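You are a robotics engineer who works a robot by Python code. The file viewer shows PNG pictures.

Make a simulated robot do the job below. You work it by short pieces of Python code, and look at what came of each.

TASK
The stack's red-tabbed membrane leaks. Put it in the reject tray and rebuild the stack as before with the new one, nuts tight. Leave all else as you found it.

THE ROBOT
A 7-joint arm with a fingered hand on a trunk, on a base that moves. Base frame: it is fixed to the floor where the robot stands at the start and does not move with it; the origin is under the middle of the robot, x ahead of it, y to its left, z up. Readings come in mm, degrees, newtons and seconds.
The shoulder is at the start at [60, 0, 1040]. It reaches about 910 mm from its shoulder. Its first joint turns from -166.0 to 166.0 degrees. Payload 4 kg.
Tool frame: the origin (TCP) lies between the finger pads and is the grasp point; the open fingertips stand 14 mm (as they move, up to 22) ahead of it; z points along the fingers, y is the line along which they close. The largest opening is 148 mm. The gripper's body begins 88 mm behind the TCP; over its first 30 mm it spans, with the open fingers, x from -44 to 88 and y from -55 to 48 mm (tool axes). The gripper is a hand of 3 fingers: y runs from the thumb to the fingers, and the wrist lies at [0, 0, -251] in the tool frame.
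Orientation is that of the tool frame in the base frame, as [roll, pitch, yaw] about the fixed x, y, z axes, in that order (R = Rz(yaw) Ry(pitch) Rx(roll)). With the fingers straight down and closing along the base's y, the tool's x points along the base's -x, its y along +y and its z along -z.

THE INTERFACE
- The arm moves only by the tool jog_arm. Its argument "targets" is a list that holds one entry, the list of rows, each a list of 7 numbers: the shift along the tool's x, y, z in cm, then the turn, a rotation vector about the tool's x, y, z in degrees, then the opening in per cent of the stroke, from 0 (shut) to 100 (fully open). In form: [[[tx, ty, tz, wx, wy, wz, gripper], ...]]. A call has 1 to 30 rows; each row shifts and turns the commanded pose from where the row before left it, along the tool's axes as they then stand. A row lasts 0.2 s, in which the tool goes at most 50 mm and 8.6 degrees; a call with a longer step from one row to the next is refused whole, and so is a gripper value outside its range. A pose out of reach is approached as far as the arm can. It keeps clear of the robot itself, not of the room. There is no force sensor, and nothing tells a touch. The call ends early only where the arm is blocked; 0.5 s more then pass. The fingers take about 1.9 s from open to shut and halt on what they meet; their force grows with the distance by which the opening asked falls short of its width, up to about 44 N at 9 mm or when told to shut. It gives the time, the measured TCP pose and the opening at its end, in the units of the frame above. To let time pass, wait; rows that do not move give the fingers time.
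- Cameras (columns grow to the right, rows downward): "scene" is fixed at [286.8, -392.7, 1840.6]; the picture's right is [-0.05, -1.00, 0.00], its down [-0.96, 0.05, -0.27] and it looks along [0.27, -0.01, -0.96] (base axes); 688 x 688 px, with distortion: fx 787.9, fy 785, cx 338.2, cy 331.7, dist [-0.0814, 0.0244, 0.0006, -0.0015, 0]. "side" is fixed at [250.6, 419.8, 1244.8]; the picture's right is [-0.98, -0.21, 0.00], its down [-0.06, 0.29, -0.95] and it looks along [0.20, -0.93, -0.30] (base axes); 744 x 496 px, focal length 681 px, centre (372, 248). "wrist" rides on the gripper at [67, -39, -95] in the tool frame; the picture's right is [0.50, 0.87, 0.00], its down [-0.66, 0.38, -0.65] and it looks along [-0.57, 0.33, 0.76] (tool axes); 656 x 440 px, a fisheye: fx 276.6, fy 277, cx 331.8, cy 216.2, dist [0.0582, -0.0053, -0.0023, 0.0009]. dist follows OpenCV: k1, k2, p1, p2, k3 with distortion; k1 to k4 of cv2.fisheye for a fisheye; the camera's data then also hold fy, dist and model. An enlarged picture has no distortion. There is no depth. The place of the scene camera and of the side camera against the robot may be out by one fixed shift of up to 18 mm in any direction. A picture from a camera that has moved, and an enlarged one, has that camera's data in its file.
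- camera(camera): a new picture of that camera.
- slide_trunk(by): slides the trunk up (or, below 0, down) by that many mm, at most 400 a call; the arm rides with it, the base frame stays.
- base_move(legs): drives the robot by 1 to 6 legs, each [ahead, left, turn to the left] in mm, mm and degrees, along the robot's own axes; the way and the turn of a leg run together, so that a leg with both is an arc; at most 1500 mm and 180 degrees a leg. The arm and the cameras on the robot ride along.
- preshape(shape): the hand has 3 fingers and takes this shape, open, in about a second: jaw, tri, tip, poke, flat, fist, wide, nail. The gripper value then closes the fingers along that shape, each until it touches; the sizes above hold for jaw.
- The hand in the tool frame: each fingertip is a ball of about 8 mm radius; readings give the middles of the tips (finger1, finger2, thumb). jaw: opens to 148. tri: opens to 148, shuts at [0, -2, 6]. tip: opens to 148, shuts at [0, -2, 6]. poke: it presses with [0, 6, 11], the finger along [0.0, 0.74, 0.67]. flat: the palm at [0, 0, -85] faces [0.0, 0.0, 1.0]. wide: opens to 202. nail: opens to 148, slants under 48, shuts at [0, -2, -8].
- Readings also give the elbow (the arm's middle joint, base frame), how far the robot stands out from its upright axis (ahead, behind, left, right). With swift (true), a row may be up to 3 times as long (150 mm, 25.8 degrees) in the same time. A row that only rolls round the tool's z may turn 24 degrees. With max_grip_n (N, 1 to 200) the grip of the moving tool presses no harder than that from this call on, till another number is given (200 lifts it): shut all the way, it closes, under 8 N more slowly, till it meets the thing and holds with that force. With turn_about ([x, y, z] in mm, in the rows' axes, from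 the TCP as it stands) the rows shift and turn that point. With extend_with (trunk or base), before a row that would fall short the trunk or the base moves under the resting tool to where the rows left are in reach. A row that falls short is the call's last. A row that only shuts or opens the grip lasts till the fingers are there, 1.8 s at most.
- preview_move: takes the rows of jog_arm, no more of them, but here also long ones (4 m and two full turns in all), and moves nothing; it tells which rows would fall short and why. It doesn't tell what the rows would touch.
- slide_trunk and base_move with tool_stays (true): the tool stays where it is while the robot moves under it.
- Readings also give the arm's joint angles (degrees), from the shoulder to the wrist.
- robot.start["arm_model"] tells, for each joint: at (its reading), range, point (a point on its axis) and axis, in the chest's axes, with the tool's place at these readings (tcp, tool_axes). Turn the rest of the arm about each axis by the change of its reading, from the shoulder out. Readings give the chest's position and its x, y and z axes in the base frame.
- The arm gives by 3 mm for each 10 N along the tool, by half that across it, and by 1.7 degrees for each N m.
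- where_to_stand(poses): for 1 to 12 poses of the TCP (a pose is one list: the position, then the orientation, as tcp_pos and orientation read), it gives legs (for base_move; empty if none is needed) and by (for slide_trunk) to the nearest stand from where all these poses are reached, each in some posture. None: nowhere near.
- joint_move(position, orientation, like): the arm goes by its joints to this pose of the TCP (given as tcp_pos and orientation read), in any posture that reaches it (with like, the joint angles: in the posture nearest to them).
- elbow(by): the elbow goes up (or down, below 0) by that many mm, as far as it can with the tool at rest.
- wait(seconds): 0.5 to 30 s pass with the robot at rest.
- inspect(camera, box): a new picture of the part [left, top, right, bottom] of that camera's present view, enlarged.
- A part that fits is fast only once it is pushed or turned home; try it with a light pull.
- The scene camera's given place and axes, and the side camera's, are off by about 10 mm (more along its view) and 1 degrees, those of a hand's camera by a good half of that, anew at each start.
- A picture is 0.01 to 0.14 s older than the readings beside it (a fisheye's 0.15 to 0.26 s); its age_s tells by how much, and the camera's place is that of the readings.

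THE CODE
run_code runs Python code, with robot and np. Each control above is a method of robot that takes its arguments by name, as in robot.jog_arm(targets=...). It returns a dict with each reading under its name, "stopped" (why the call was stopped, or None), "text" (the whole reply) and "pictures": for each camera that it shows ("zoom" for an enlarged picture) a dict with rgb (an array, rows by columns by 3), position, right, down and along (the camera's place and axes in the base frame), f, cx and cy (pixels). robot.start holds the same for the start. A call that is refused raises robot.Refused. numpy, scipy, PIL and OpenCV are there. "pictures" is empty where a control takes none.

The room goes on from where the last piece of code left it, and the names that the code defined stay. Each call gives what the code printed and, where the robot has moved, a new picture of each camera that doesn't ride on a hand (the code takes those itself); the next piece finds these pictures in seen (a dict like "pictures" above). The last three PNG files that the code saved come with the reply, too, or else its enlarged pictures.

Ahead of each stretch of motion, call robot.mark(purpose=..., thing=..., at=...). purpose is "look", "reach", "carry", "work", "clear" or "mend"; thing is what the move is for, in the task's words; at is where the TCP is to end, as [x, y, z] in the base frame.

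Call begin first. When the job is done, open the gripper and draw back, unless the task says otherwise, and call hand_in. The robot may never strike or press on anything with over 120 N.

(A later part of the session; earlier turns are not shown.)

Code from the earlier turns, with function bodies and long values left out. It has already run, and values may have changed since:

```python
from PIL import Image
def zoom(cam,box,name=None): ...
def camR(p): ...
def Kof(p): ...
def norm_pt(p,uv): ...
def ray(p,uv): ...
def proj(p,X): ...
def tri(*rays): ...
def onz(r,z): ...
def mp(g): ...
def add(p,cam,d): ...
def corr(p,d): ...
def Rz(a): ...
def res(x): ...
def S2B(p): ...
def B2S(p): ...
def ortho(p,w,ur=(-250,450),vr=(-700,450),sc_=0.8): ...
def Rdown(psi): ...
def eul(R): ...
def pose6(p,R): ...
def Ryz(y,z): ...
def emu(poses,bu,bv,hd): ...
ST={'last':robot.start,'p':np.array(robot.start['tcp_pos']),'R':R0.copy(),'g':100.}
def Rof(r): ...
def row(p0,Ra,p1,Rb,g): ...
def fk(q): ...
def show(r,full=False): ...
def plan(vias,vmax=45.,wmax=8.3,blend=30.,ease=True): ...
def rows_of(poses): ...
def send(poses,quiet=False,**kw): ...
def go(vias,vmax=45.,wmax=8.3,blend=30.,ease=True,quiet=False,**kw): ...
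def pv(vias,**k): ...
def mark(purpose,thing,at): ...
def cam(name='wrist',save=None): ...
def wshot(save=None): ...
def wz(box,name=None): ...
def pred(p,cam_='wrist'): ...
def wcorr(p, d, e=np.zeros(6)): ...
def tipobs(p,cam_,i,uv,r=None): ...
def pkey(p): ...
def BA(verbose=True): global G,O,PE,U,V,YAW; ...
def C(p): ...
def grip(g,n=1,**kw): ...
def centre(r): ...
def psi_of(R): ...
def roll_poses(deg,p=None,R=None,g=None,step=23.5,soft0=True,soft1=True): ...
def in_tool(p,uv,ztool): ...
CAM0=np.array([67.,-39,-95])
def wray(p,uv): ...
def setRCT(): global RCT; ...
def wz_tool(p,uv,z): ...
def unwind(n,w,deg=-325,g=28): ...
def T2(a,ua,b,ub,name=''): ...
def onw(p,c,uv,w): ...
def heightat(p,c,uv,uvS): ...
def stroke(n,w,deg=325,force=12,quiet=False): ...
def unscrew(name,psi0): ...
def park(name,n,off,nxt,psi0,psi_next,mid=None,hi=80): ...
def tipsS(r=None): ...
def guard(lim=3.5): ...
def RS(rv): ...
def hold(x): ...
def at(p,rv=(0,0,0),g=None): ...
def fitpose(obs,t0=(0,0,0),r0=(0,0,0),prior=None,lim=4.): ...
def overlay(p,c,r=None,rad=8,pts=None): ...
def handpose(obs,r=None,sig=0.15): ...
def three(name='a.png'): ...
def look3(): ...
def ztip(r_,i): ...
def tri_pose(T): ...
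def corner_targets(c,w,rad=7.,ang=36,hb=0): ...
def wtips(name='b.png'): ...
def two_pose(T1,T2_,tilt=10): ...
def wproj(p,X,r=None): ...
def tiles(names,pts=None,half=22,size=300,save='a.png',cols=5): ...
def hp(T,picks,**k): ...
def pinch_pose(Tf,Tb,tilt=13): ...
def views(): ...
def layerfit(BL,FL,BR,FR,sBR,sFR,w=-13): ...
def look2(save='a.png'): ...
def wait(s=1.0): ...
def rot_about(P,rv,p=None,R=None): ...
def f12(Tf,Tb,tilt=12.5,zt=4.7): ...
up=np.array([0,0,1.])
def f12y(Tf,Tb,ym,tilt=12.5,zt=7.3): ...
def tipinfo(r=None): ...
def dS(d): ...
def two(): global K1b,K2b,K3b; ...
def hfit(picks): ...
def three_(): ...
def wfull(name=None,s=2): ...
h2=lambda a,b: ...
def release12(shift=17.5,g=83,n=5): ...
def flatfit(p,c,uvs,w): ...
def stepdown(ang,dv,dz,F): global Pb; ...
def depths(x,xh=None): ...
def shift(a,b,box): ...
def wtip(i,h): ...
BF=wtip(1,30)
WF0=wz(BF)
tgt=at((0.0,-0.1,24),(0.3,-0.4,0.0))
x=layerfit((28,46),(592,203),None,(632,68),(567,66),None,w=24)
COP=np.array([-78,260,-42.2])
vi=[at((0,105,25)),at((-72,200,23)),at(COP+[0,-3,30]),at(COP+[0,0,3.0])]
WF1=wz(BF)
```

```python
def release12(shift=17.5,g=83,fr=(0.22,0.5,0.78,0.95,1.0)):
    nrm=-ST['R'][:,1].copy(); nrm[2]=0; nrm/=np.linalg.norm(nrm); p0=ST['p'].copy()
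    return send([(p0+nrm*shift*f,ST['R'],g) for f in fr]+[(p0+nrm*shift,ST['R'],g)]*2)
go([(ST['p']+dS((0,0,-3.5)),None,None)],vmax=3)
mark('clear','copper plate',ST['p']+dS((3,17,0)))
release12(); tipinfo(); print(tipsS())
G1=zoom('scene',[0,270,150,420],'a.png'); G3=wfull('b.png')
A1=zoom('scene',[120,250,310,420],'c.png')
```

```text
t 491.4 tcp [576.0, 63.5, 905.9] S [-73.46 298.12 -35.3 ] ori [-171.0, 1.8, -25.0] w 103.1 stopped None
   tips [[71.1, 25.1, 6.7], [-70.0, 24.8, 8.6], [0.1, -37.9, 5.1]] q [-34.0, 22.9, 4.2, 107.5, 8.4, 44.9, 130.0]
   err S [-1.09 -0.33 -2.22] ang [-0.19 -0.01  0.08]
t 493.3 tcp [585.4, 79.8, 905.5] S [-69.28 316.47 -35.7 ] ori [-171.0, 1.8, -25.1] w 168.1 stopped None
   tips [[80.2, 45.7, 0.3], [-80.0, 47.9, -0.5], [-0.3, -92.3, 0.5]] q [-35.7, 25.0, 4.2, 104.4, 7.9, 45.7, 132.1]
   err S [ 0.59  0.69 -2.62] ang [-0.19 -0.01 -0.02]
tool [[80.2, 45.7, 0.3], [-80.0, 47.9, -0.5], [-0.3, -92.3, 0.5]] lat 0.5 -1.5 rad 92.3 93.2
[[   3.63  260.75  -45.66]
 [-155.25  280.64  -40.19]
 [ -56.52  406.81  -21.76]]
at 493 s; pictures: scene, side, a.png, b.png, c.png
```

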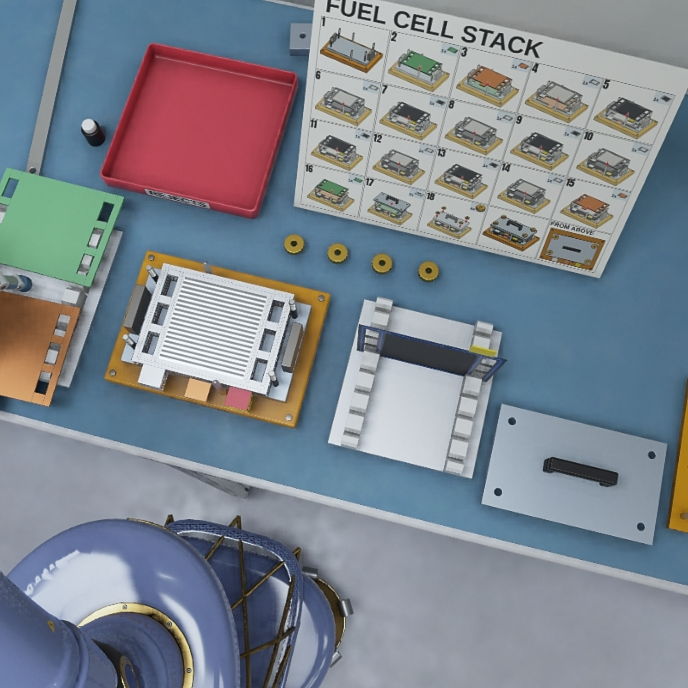

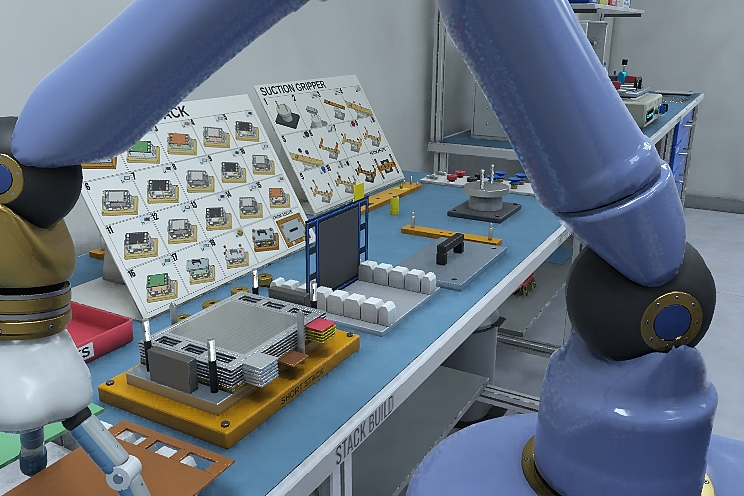

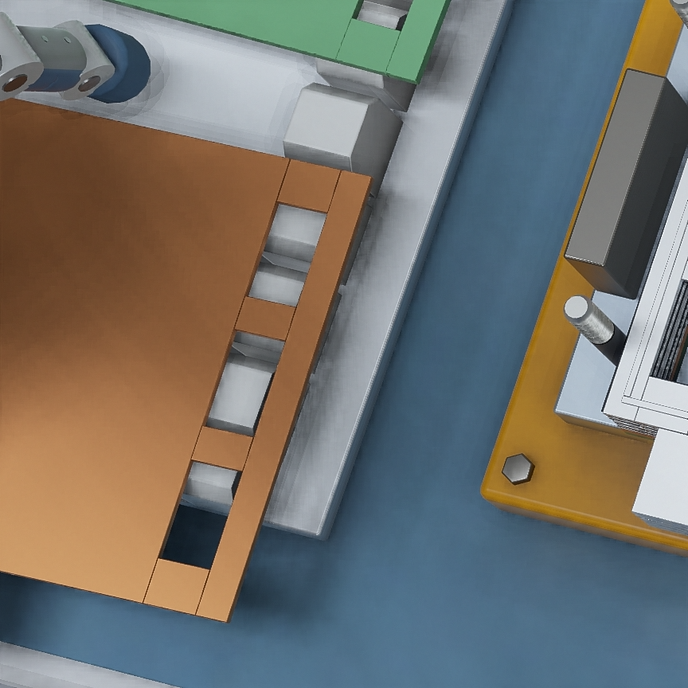

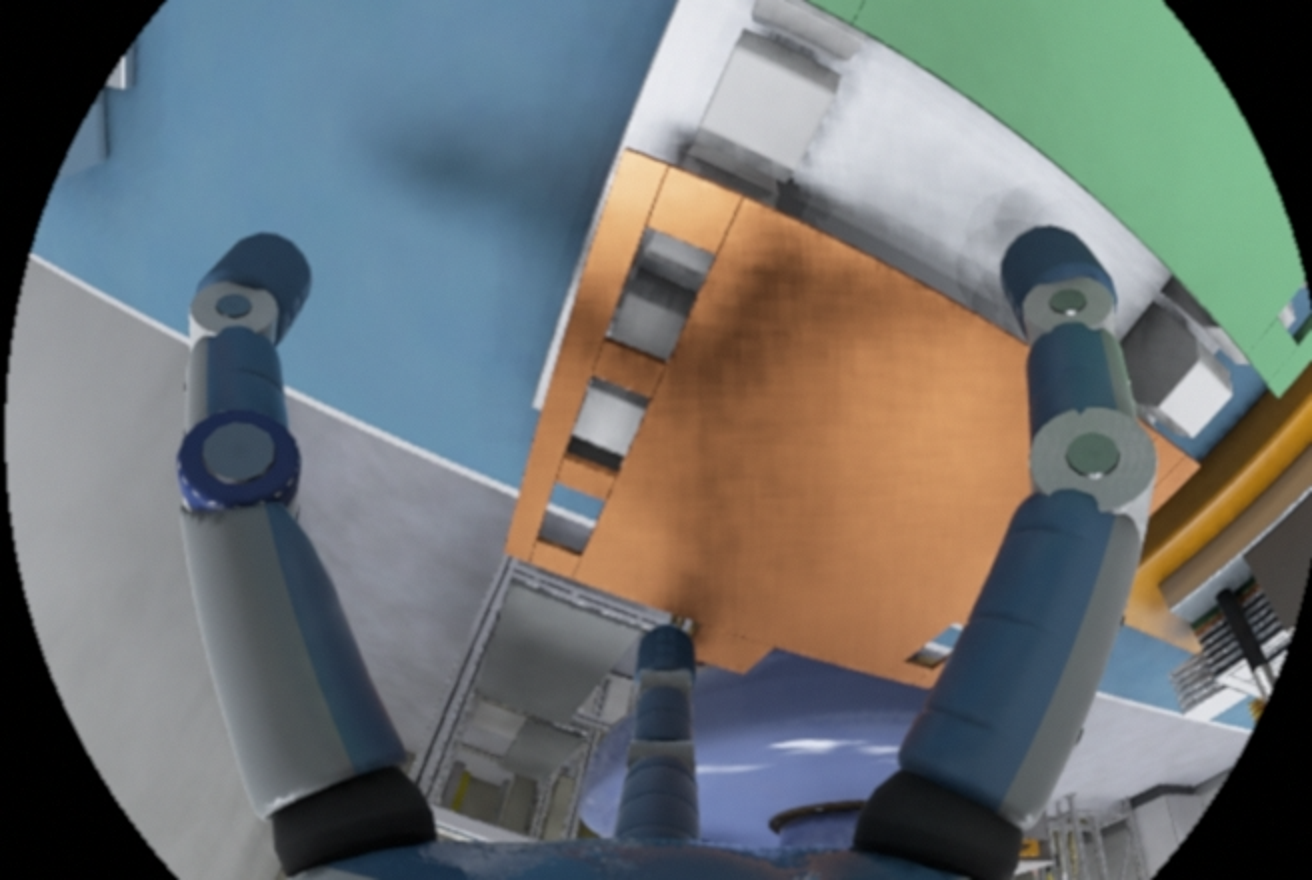

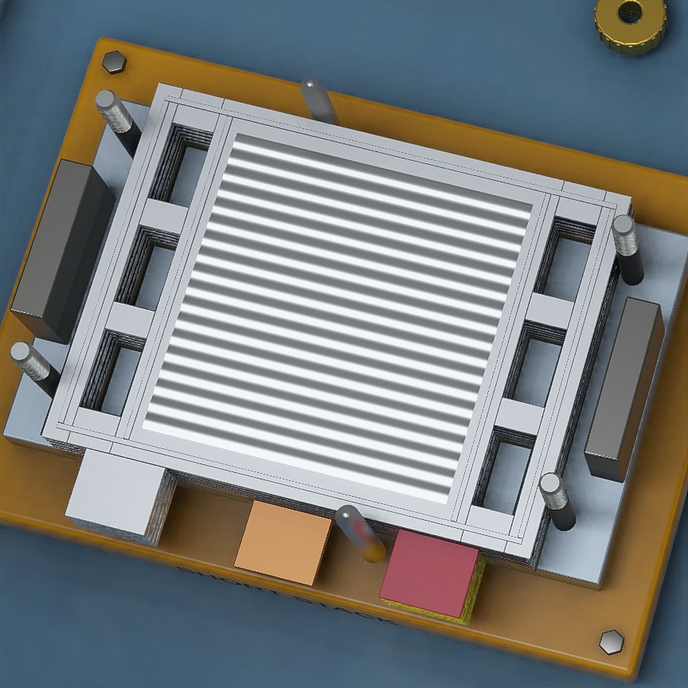

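```python
flatfit(A1,'scene',[(160,83),(631,197),(530,558),(41,437)],-20)
BIAS=np.array([-2.3,0.8,-0.7])
pB,RB=f12y((-72.8,12.5,-21.4),(72.4,5.3,-22.2),41.9,tilt=16,zt=3.0)
print(pB,eul(RB))
mark('reach','bipolar plate',C(pB))
vi=[(ST['p']+32*up,None,None),(C(pB)+dS((-35,130,55)),None,None),(C(pB)+52*up,RB,None),(C(pB),RB,None)]
go(vi,vmax=40,blend=22); print(tipsS())
T=tiles(['pinF','pinB','sBR','sFL','sBL','boltFL','boltBR'],save='b.png')
look2()
```

```text
flat [-0.34 -0.64] yaw -0.014193814685802 res [[0.14, -0.46], [-0.03, 0.27], [0.17, 0.1], [-0.29, 0.08]]
[ 1.83 48.3  -7.37] [-163.99999999999997, 0.3152886540681059, -19.981186701259254]
t 496.0 tcp [575.3, -197.1, 933.0] S [ 2.68 48.89 -8.2 ] ori [-164.2, 0.5, -20.0] w 168.8 stopped None
   tips [[80.2, 45.7, 0.3], [-78.6, 45.7, -0.5], [-0.3, -92.3, 0.5]] q [-2.9, 18.8, -5.9, 109.8, 22.0, 54.1, 76.7]
   err S [-1.45  1.4  -1.54] ang [-0.19  0.19 -0.02]
[[ 80.48   1.07 -21.63]
 [-78.12   8.76 -19.48]
 [  7.03 137.74  16.45]]
pinF [147. 145.]
pinB [444. 156.]
sBR [737. 142.]
sFL [1056.  147.]
sBL [1358.  160.]
boltFL [153. 454.]
boltBR [439. 448.]
at 496 s; pictures: scene, side, b.png, a.png
```

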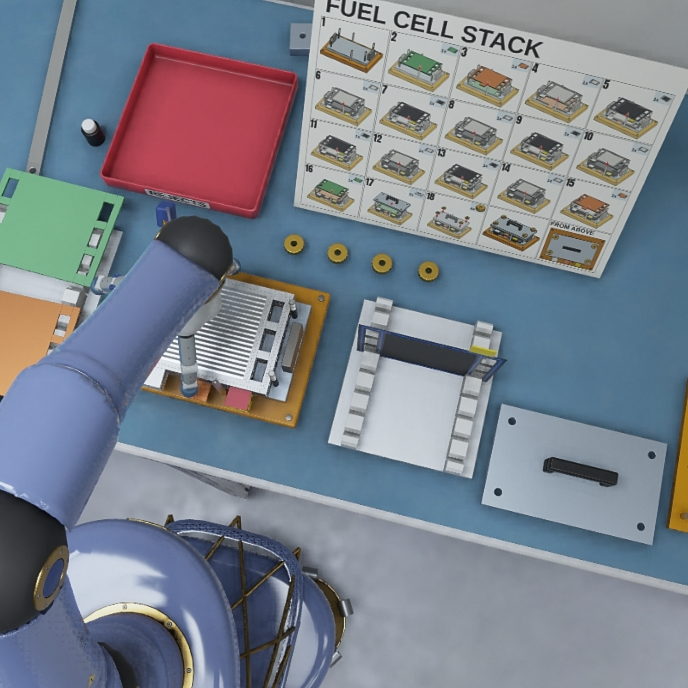

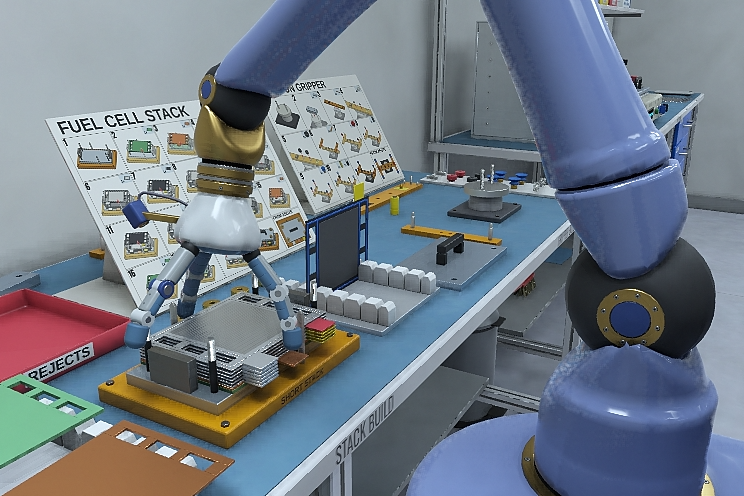

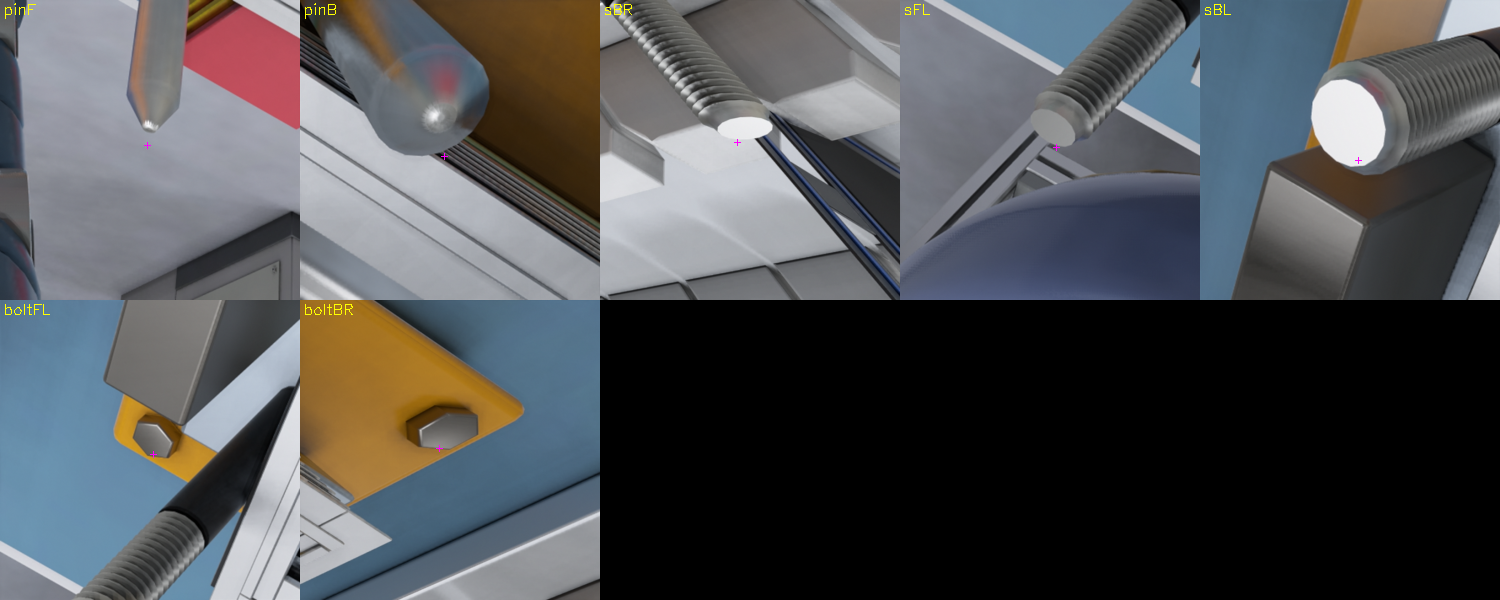

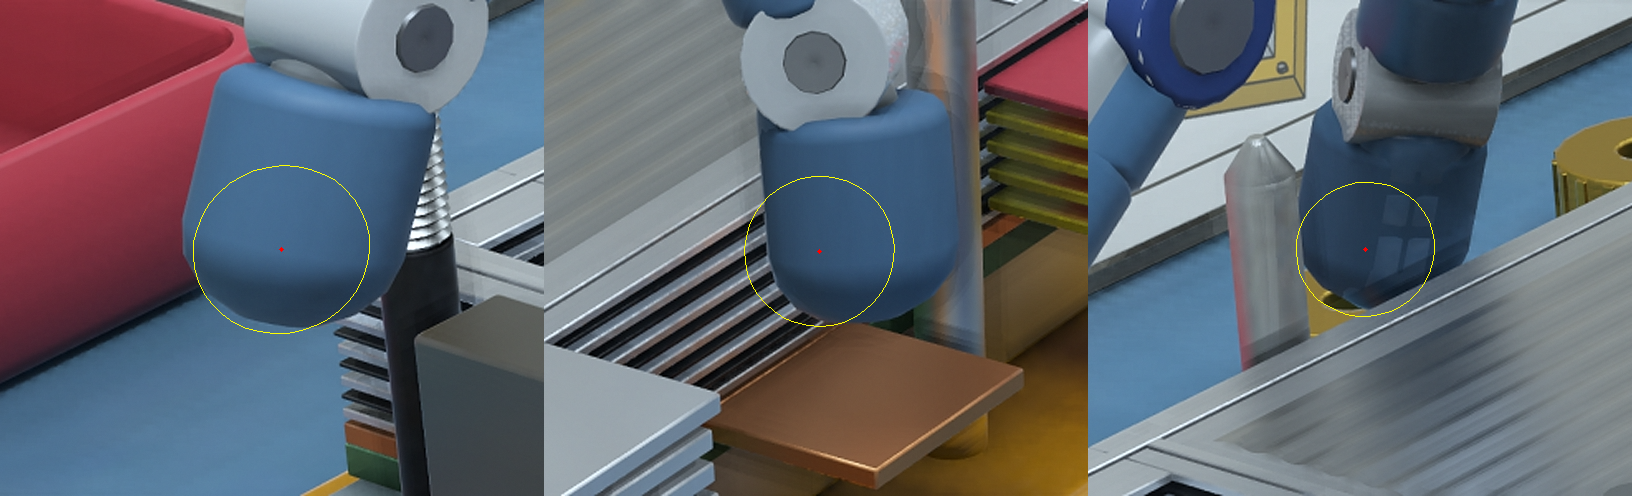

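```python
xh=hfit({'pinF':(149,126),'pinB':(437,118),'sBR':(745,128),'sFL':(1052,128),'sBL':(1348,123),'boltFL':(153,440),'boltBR':(449,431)})
```

```text
hand S [ 0.84 47.2  -7.27] rot [ 0.1   0.2  -0.26] minus cmd [-3.29 -0.3  -0.61] res px [-1.63  2.76  2.67 -2.12 -1.72 -0.58  1.15 -1.24 -1.35  1.33  0.5   0.61 -1.66  0.92]
[[ 78.38  -0.96 -21.06]
 [-80.18   7.45 -18.33]
 [  5.68 135.98  17.51]]
at 496 s; pictures: none, as the robot has not moved
```

```python
BIAS=np.array([-3.0,0.1,-0.6])
pB,RB=f12y((-72.8,12.5,-22.2),(72.4,5.3,-22.0),41.9,tilt=16,zt=3.0)
mark('work','bipolar plate',C(pB))
send([(C(pB),RB,83),(C(pB),RB,20)],max_grip_n=10); print(tipsS()); tipinfo()
T=tiles(['pinF','pinB','sBR','sFL','sBL','boltFL','boltBR'],save='d.png')
three_()
```

```text
t 501.6 tcp [576.5, -199.3, 932.0] S [ 4.47 47.15 -9.2 ] ori [-164.1, 0.0, -20.1] w 137.3 stopped None
   tips [[70.4, 36.9, 6.7], [-71.9, 40.1, 4.6], [-0.2, -58.3, 7.8]] q [-2.8, 18.6, -5.9, 110.0, 22.2, 53.6, 76.5]
   err S [-0.26 -1.06 -2.14] ang [-0.1   0.08 -0.12]
[[ 73.04   9.91 -25.76]
 [-69.25  13.6  -24.61]
 [  7.28 105.29  -0.73]]
tool [[70.4, 36.9, 6.7], [-71.9, 40.1, 4.6], [-0.2, -58.3, 7.8]] lat 3.2 1.2 rad 79.4 82.3
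pinF [148. 146.]
pinB [443. 155.]
sBR [731. 139.]
sFL [1059.  146.]
sBL [1357.  156.]
boltFL [157. 450.]
boltBR [434. 448.]
at 504 s; pictures: scene, side, c.png, a.png, b.png
```

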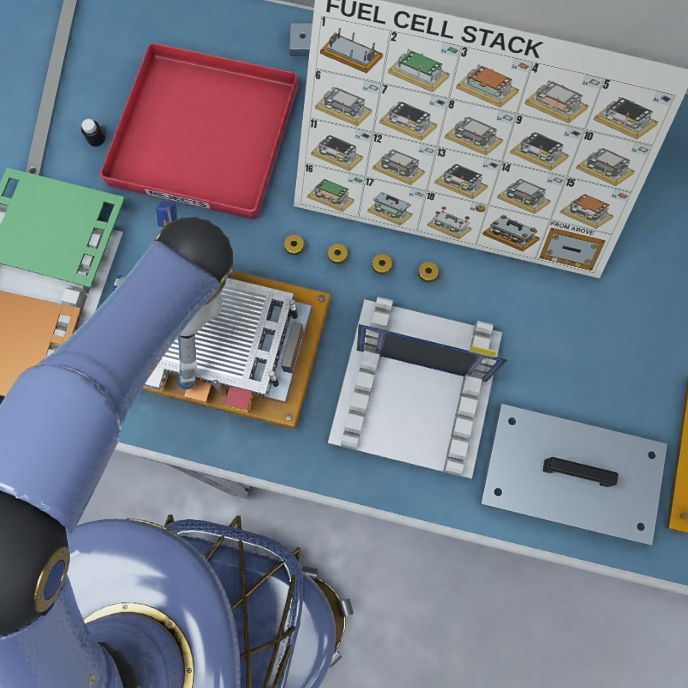

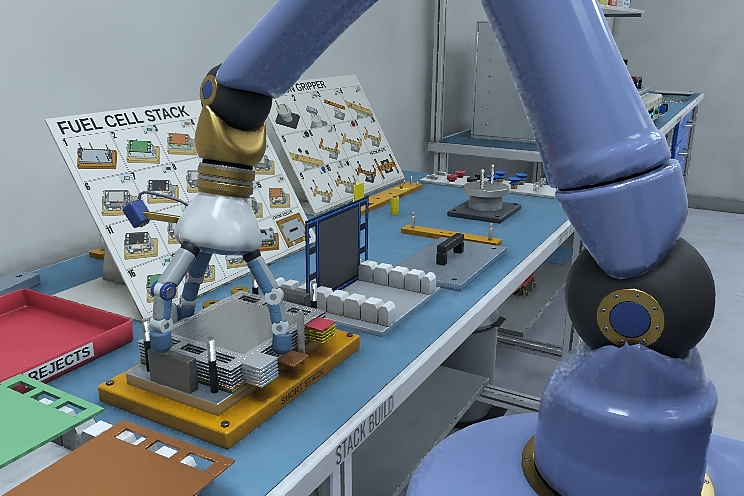

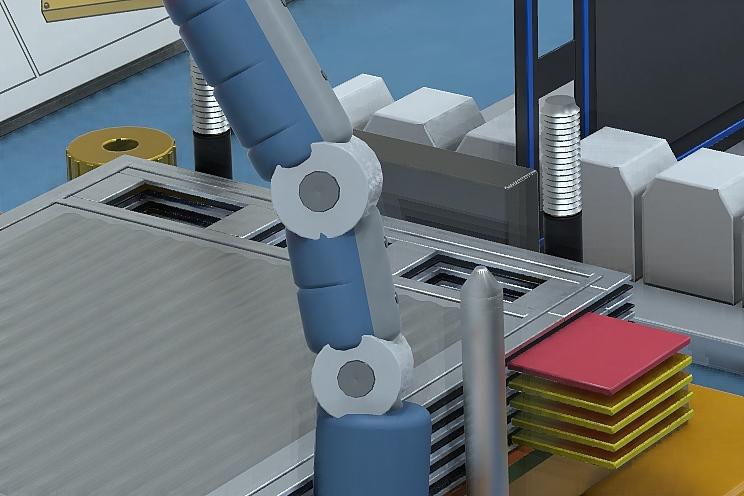

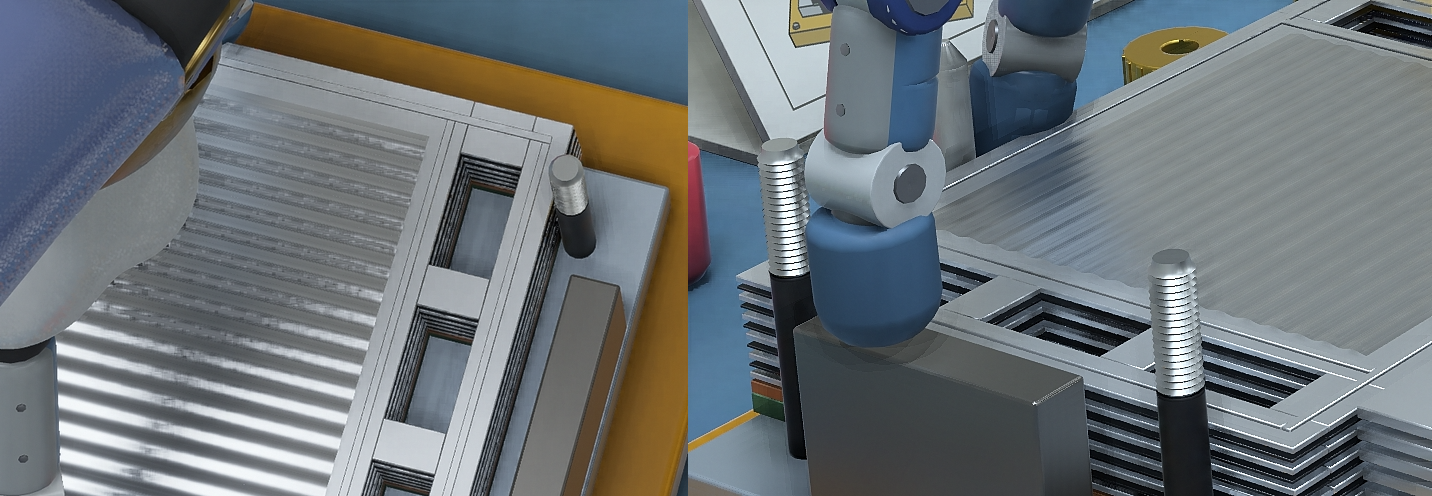

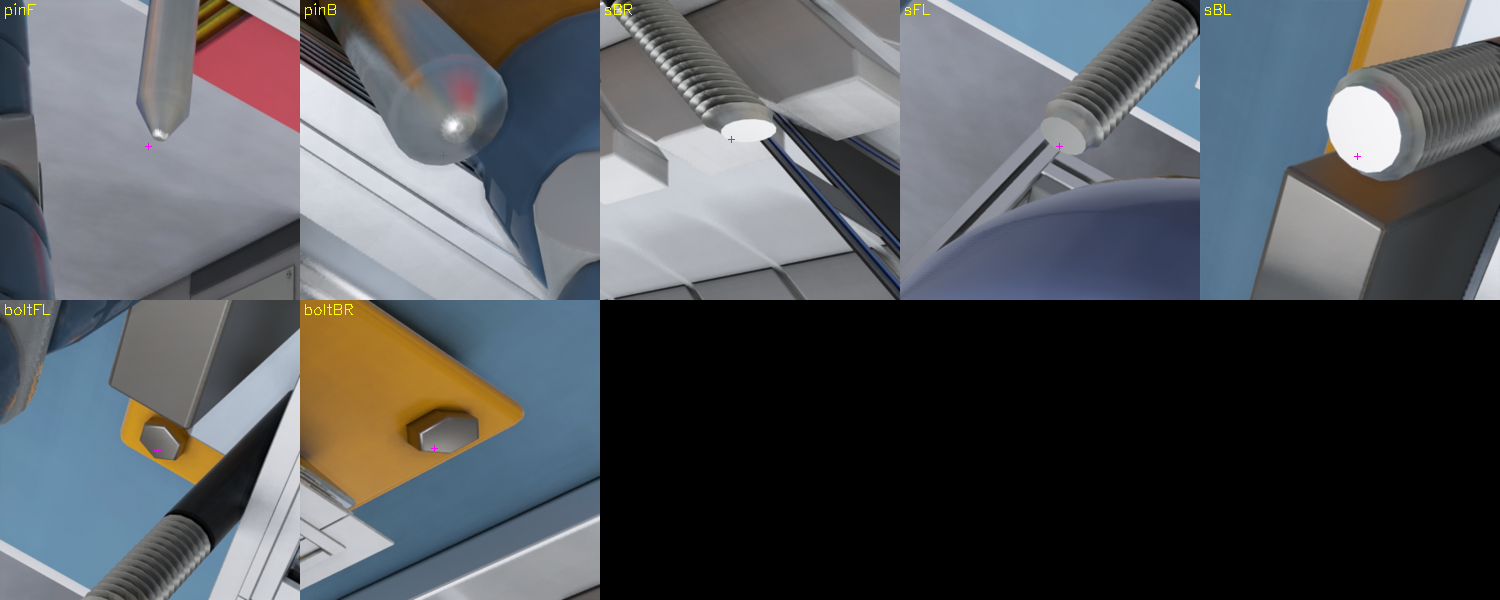

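```python
xh=hfit({'pinF':(160,135),'pinB':(453,127),'sBR':(748,130),'sFL':(1063,136),'sBL':(1364,130),'boltFL':(160,443),'boltBR':(450,435)})
```

```text
hand S [ 2.57 46.93 -8.66] rot [ 0.04  0.04 -0.29] minus cmd [-2.16 -1.27 -1.59] res px [-2.74  2.48  3.35 -1.22 -1.49 -0.6   1.59 -1.68 -2.43  1.23  1.81  0.03 -1.59  0.36]
[[ 70.94   9.36 -25.29]
 [-71.34  13.78 -24.04]
 [  5.68 105.05  -0.14]]
at 504 s; pictures: none, as the robot has not moved
```

```python
mark('mend','bipolar plate',ST['p']+1.6*up)
p1,R1=rot_about((-70,13,-22),(0,-0.15,0)); p1=p1+dS((-0.4,-0.3,1.5))
send([(ST['p'],ST['R'],81),(p1,R1,81),(p1,R1,81),(p1,R1,20)],max_grip_n=10); print(tipsS()); tipinfo()
T=tiles(['pinF','pinB','sBR','sFL','sBL','boltFL','boltBR'],save='d.png')
three_()
```

```text
t 510.9 tcp [575.4, -199.7, 935.3] S [ 3.54 46.44 -5.9 ] ori [-164.0, 0.0, -20.1] w 137.7 stopped None
   tips [[70.8, 38.3, 6.2], [-71.7, 40.2, 5.8], [-0.2, -59.4, 7.5]] q [-2.8, 18.3, -5.9, 110.0, 22.1, 53.8, 76.5]
   err S [-0.75 -1.46 -0.53] ang [ 0.    0.23 -0.12]
[[ 72.44   7.73 -22.42]
 [-69.97  13.14 -22.56]
 [  6.39 105.54   3.26]]
tool [[70.8, 38.3, 6.2], [-71.7, 40.2, 5.8], [-0.2, -59.4, 7.5]] lat 2.2 1.0 rad 80.5 82.2
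pinF [146. 146.]
pinB [444. 160.]
sBR [736. 140.]
sFL [1056.  147.]
sBL [1357.  160.]
boltFL [156. 453.]
boltBR [438. 450.]
at 514 s; pictures: scene, side, c.png, a.png, b.png
```

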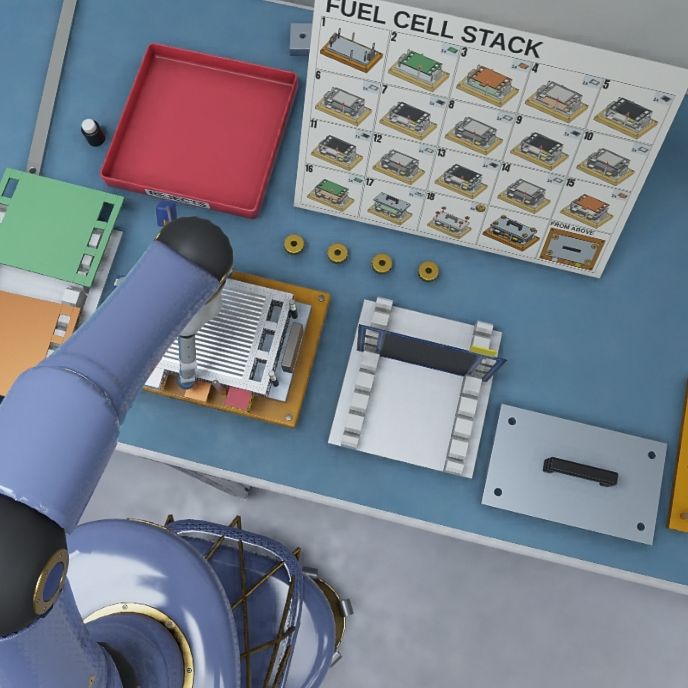

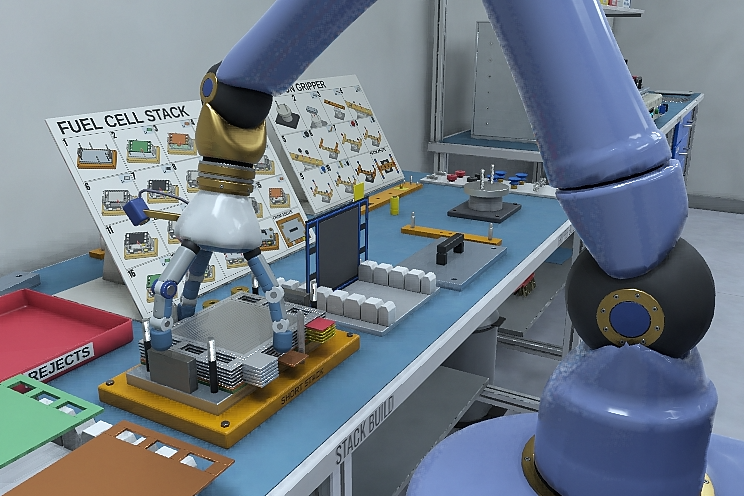

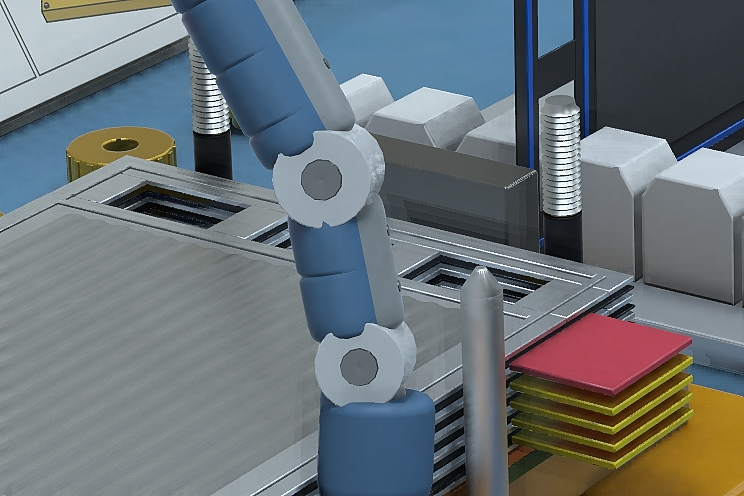

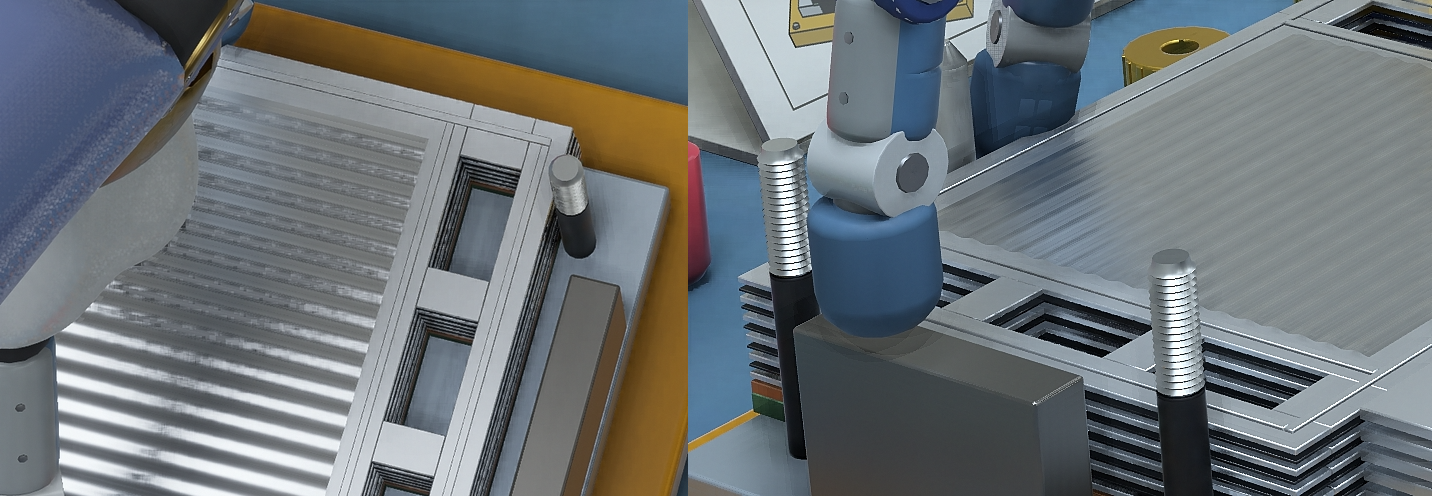

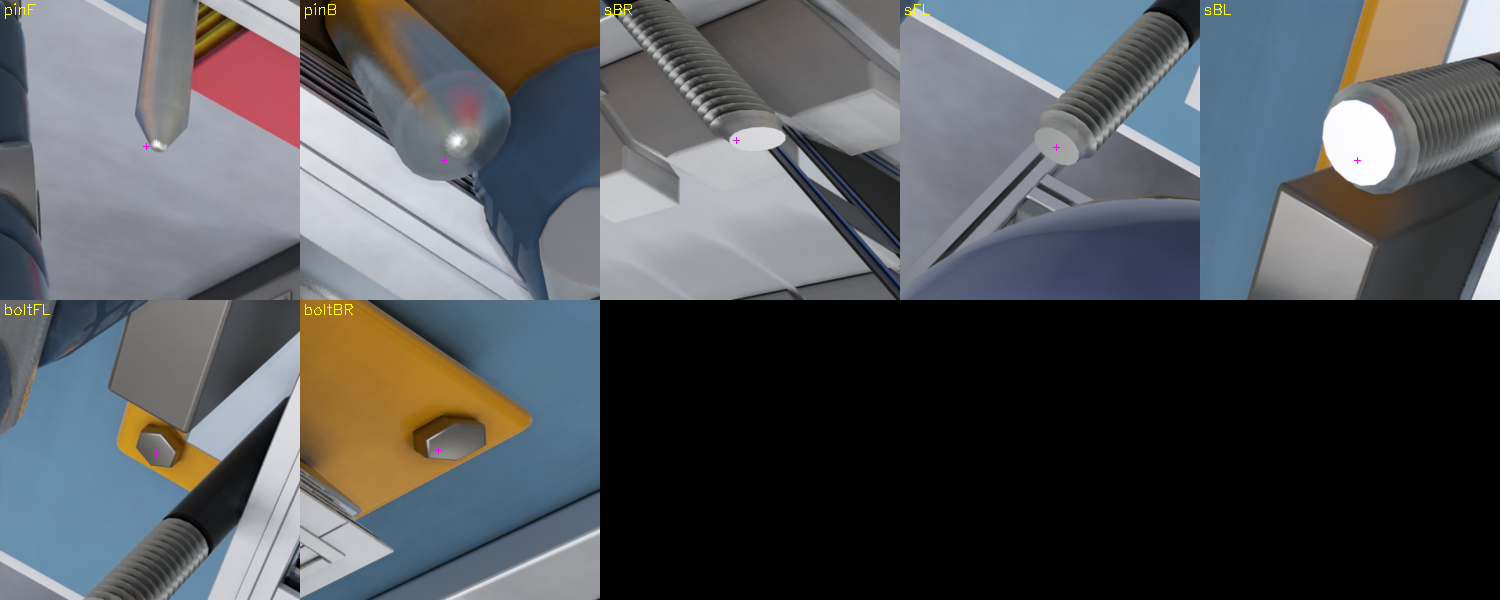

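```python
xh=hfit({'pinF':(158,147),'pinB':(457,142),'sBR':(757,139),'sFL':(1057,146),'sBL':(1359,143),'boltFL':(156,448),'boltBR':(456,440)})
BIAS=np.array([-2.4,0.8,-0.9])
Tf=(-70.4,12.9,-23.0);Tb=(70.2,8.0,-23.6)
pa,Ra=f12y(Tf,Tb,32.,tilt=15.5,zt=6.4); pb,Rb_=f12y(Tf,Tb,27.2,tilt=14.8,zt=6.8); pc,Rc_=f12y(Tf,Tb,27.2,tilt=9.8,zt=6.8)
mark('work','bipolar plate',C(pc))
go([(C(pa),Ra,None)],vmax=4,max_grip_n=14.5,quiet=True); tipinfo()
go([(C(pb),Rb_,None)],vmax=3,max_grip_n=20); tipinfo(); print(tipsS())
T=tiles(['pinF','pinB','sBR','sFL','sBL','boltFL','boltBR'],save='d.png')
three_()
```

```text
hand S [ 1.97 46.52 -6.48] rot [-0.02  0.03 -0.26] minus cmd [-2.33 -1.38 -1.11] res px [-2.87 -0.58  3.02 -1.34 -1.03 -0.92  0.41 -1.32 -1.89  0.82  1.99  2.93 -0.74  2.42]
[[ 70.68   7.49 -23.01]
 [-71.71  13.56 -23.09]
 [  5.1  105.61   2.67]]
tool [[70.0, 32.4, 7.2], [-71.3, 33.5, 6.1], [0.9, -52.4, 8.1]] lat 6.9 6.6 rad 76.8 78.5
t 516.3 tcp [571.8, -211.0, 930.9] S [  3.43  34.58 -10.3 ] ori [-165.5, 0.2, -18.9] w 126.1 stopped None
   tips [[69.4, 26.8, 8.0], [-70.7, 28.8, 6.8], [0.0, -44.0, 6.1]] q [-2.3, 18.8, -6.5, 109.7, 20.7, 54.2, 75.5]
   err S [ 0.22  0.39 -1.43] ang [-0.3  -0.03  0.24]
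tool [[69.4, 26.8, 8.0], [-70.7, 28.8, 6.8], [0.0, -44.0, 6.1]] lat 11.5 10.4 rad 73.5 75.6
[[ 72.01   8.52 -25.  ]
 [-68.09  10.58 -23.85]
 [  4.8   78.69  -5.19]]
pinF [150. 148.]
pinB [445. 157.]
sBR [734. 141.]
sFL [1060.  146.]
sBL [1358.  159.]
boltFL [154. 452.]
boltBR [442. 451.]
at 519 s; pictures: scene, side, c.png, a.png, b.png
```

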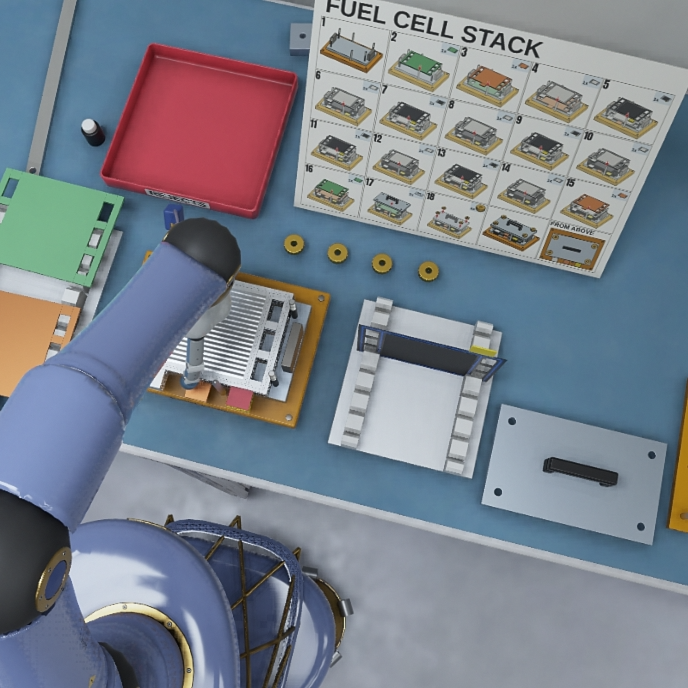

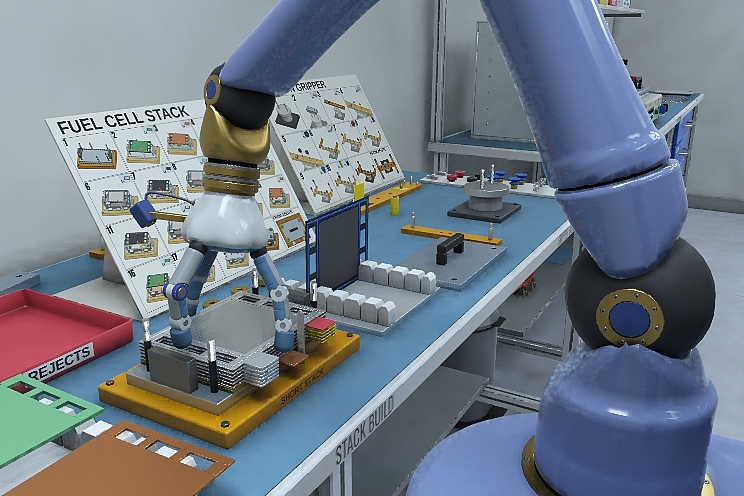

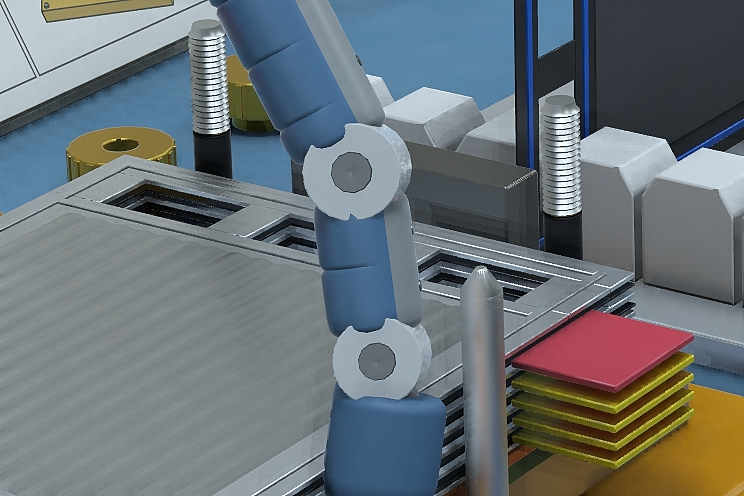

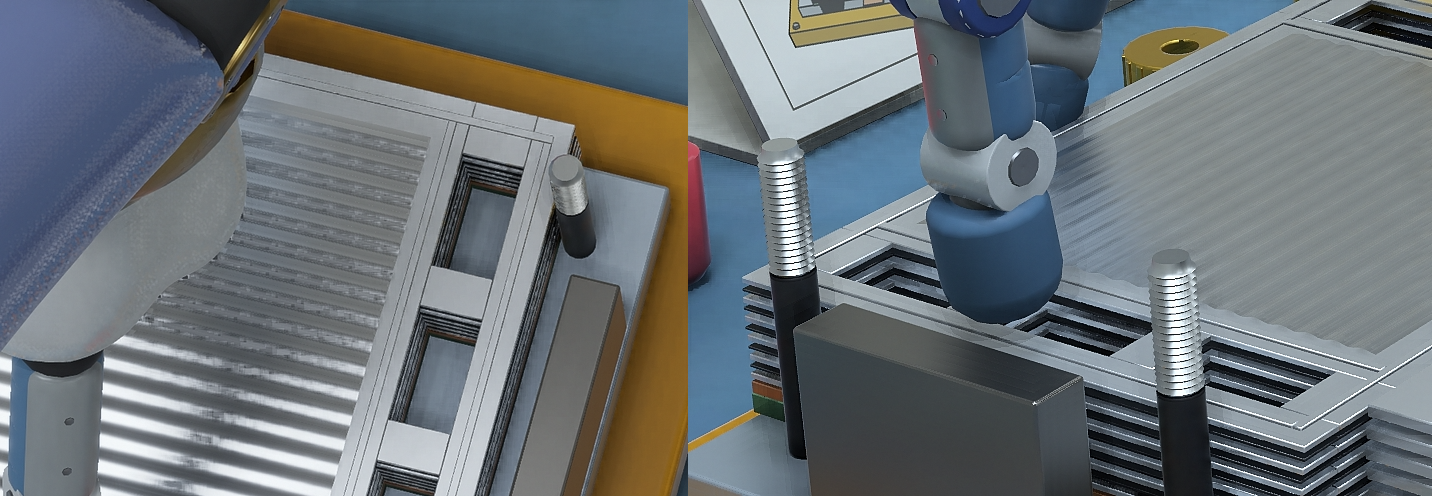

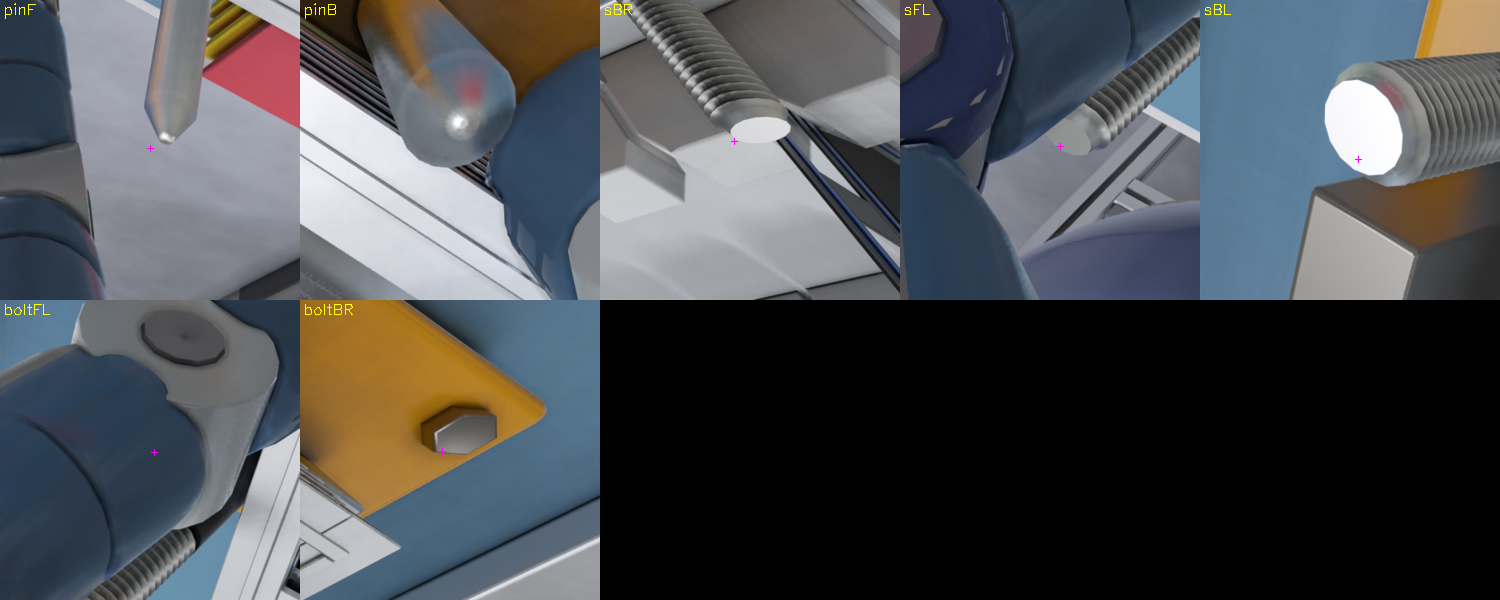

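```python
xh=hfit({'pinF':(166,139),'pinB':(459,123),'sBR':(761,129),'sFL':(1071,139),'sBL':(1363,126),'boltBR':(466,434)})
Tf=(-70.2,11.5,-22.6);Tb=(70.4,8.0,-23.4)
pc,Rc_=f12y(Tf,Tb,27.6,tilt=10.2,zt=7.2)
mark('carry','bipolar plate',C(pc)+8*up)
go([(C(pc),Rc_,None),(C(pc)+8*up,Rc_,None)],vmax=4,wmax=2,blend=0); tipinfo(); print(tipsS())
two()
```

```text
hand S [ 1.06 34.61 -9.93] rot [ 0.07  0.06 -0.49] minus cmd [-2.15  0.42 -1.06] res px [-1.77  1.16  3.47 -1.89 -1.22 -0.16 -2.36 -3.85 -0.3   3.63 -0.78  0.46]
[[ 69.4    7.98 -24.73]
 [-70.67  11.25 -23.44]
 [  2.82  78.7   -4.77]]
t 520.9 tcp [570.8, -210.4, 938.1] S [ 2.3  34.86 -3.1 ] ori [-169.9, 0.3, -18.9] w 125.6 stopped None
   tips [[68.9, 26.2, 8.2], [-70.7, 28.8, 6.8], [0.0, -44.0, 6.1]] q [-5.9, 17.9, -7.5, 109.0, 15.4, 54.3, 81.3]
   err S [-0.91  0.03 -0.98] ang [-0.1  -0.02 -0.33]
tool [[68.9, 26.2, 8.2], [-70.7, 28.8, 6.8], [0.0, -44.0, 6.1]] lat 11.8 10.4 rad 72.8 75.6
[[ 70.35   8.4  -16.13]
 [-69.26   9.88 -14.48]
 [  3.67  79.23  -1.39]]
at 522 s; pictures: scene, side, a.png, b.png, c.png
```

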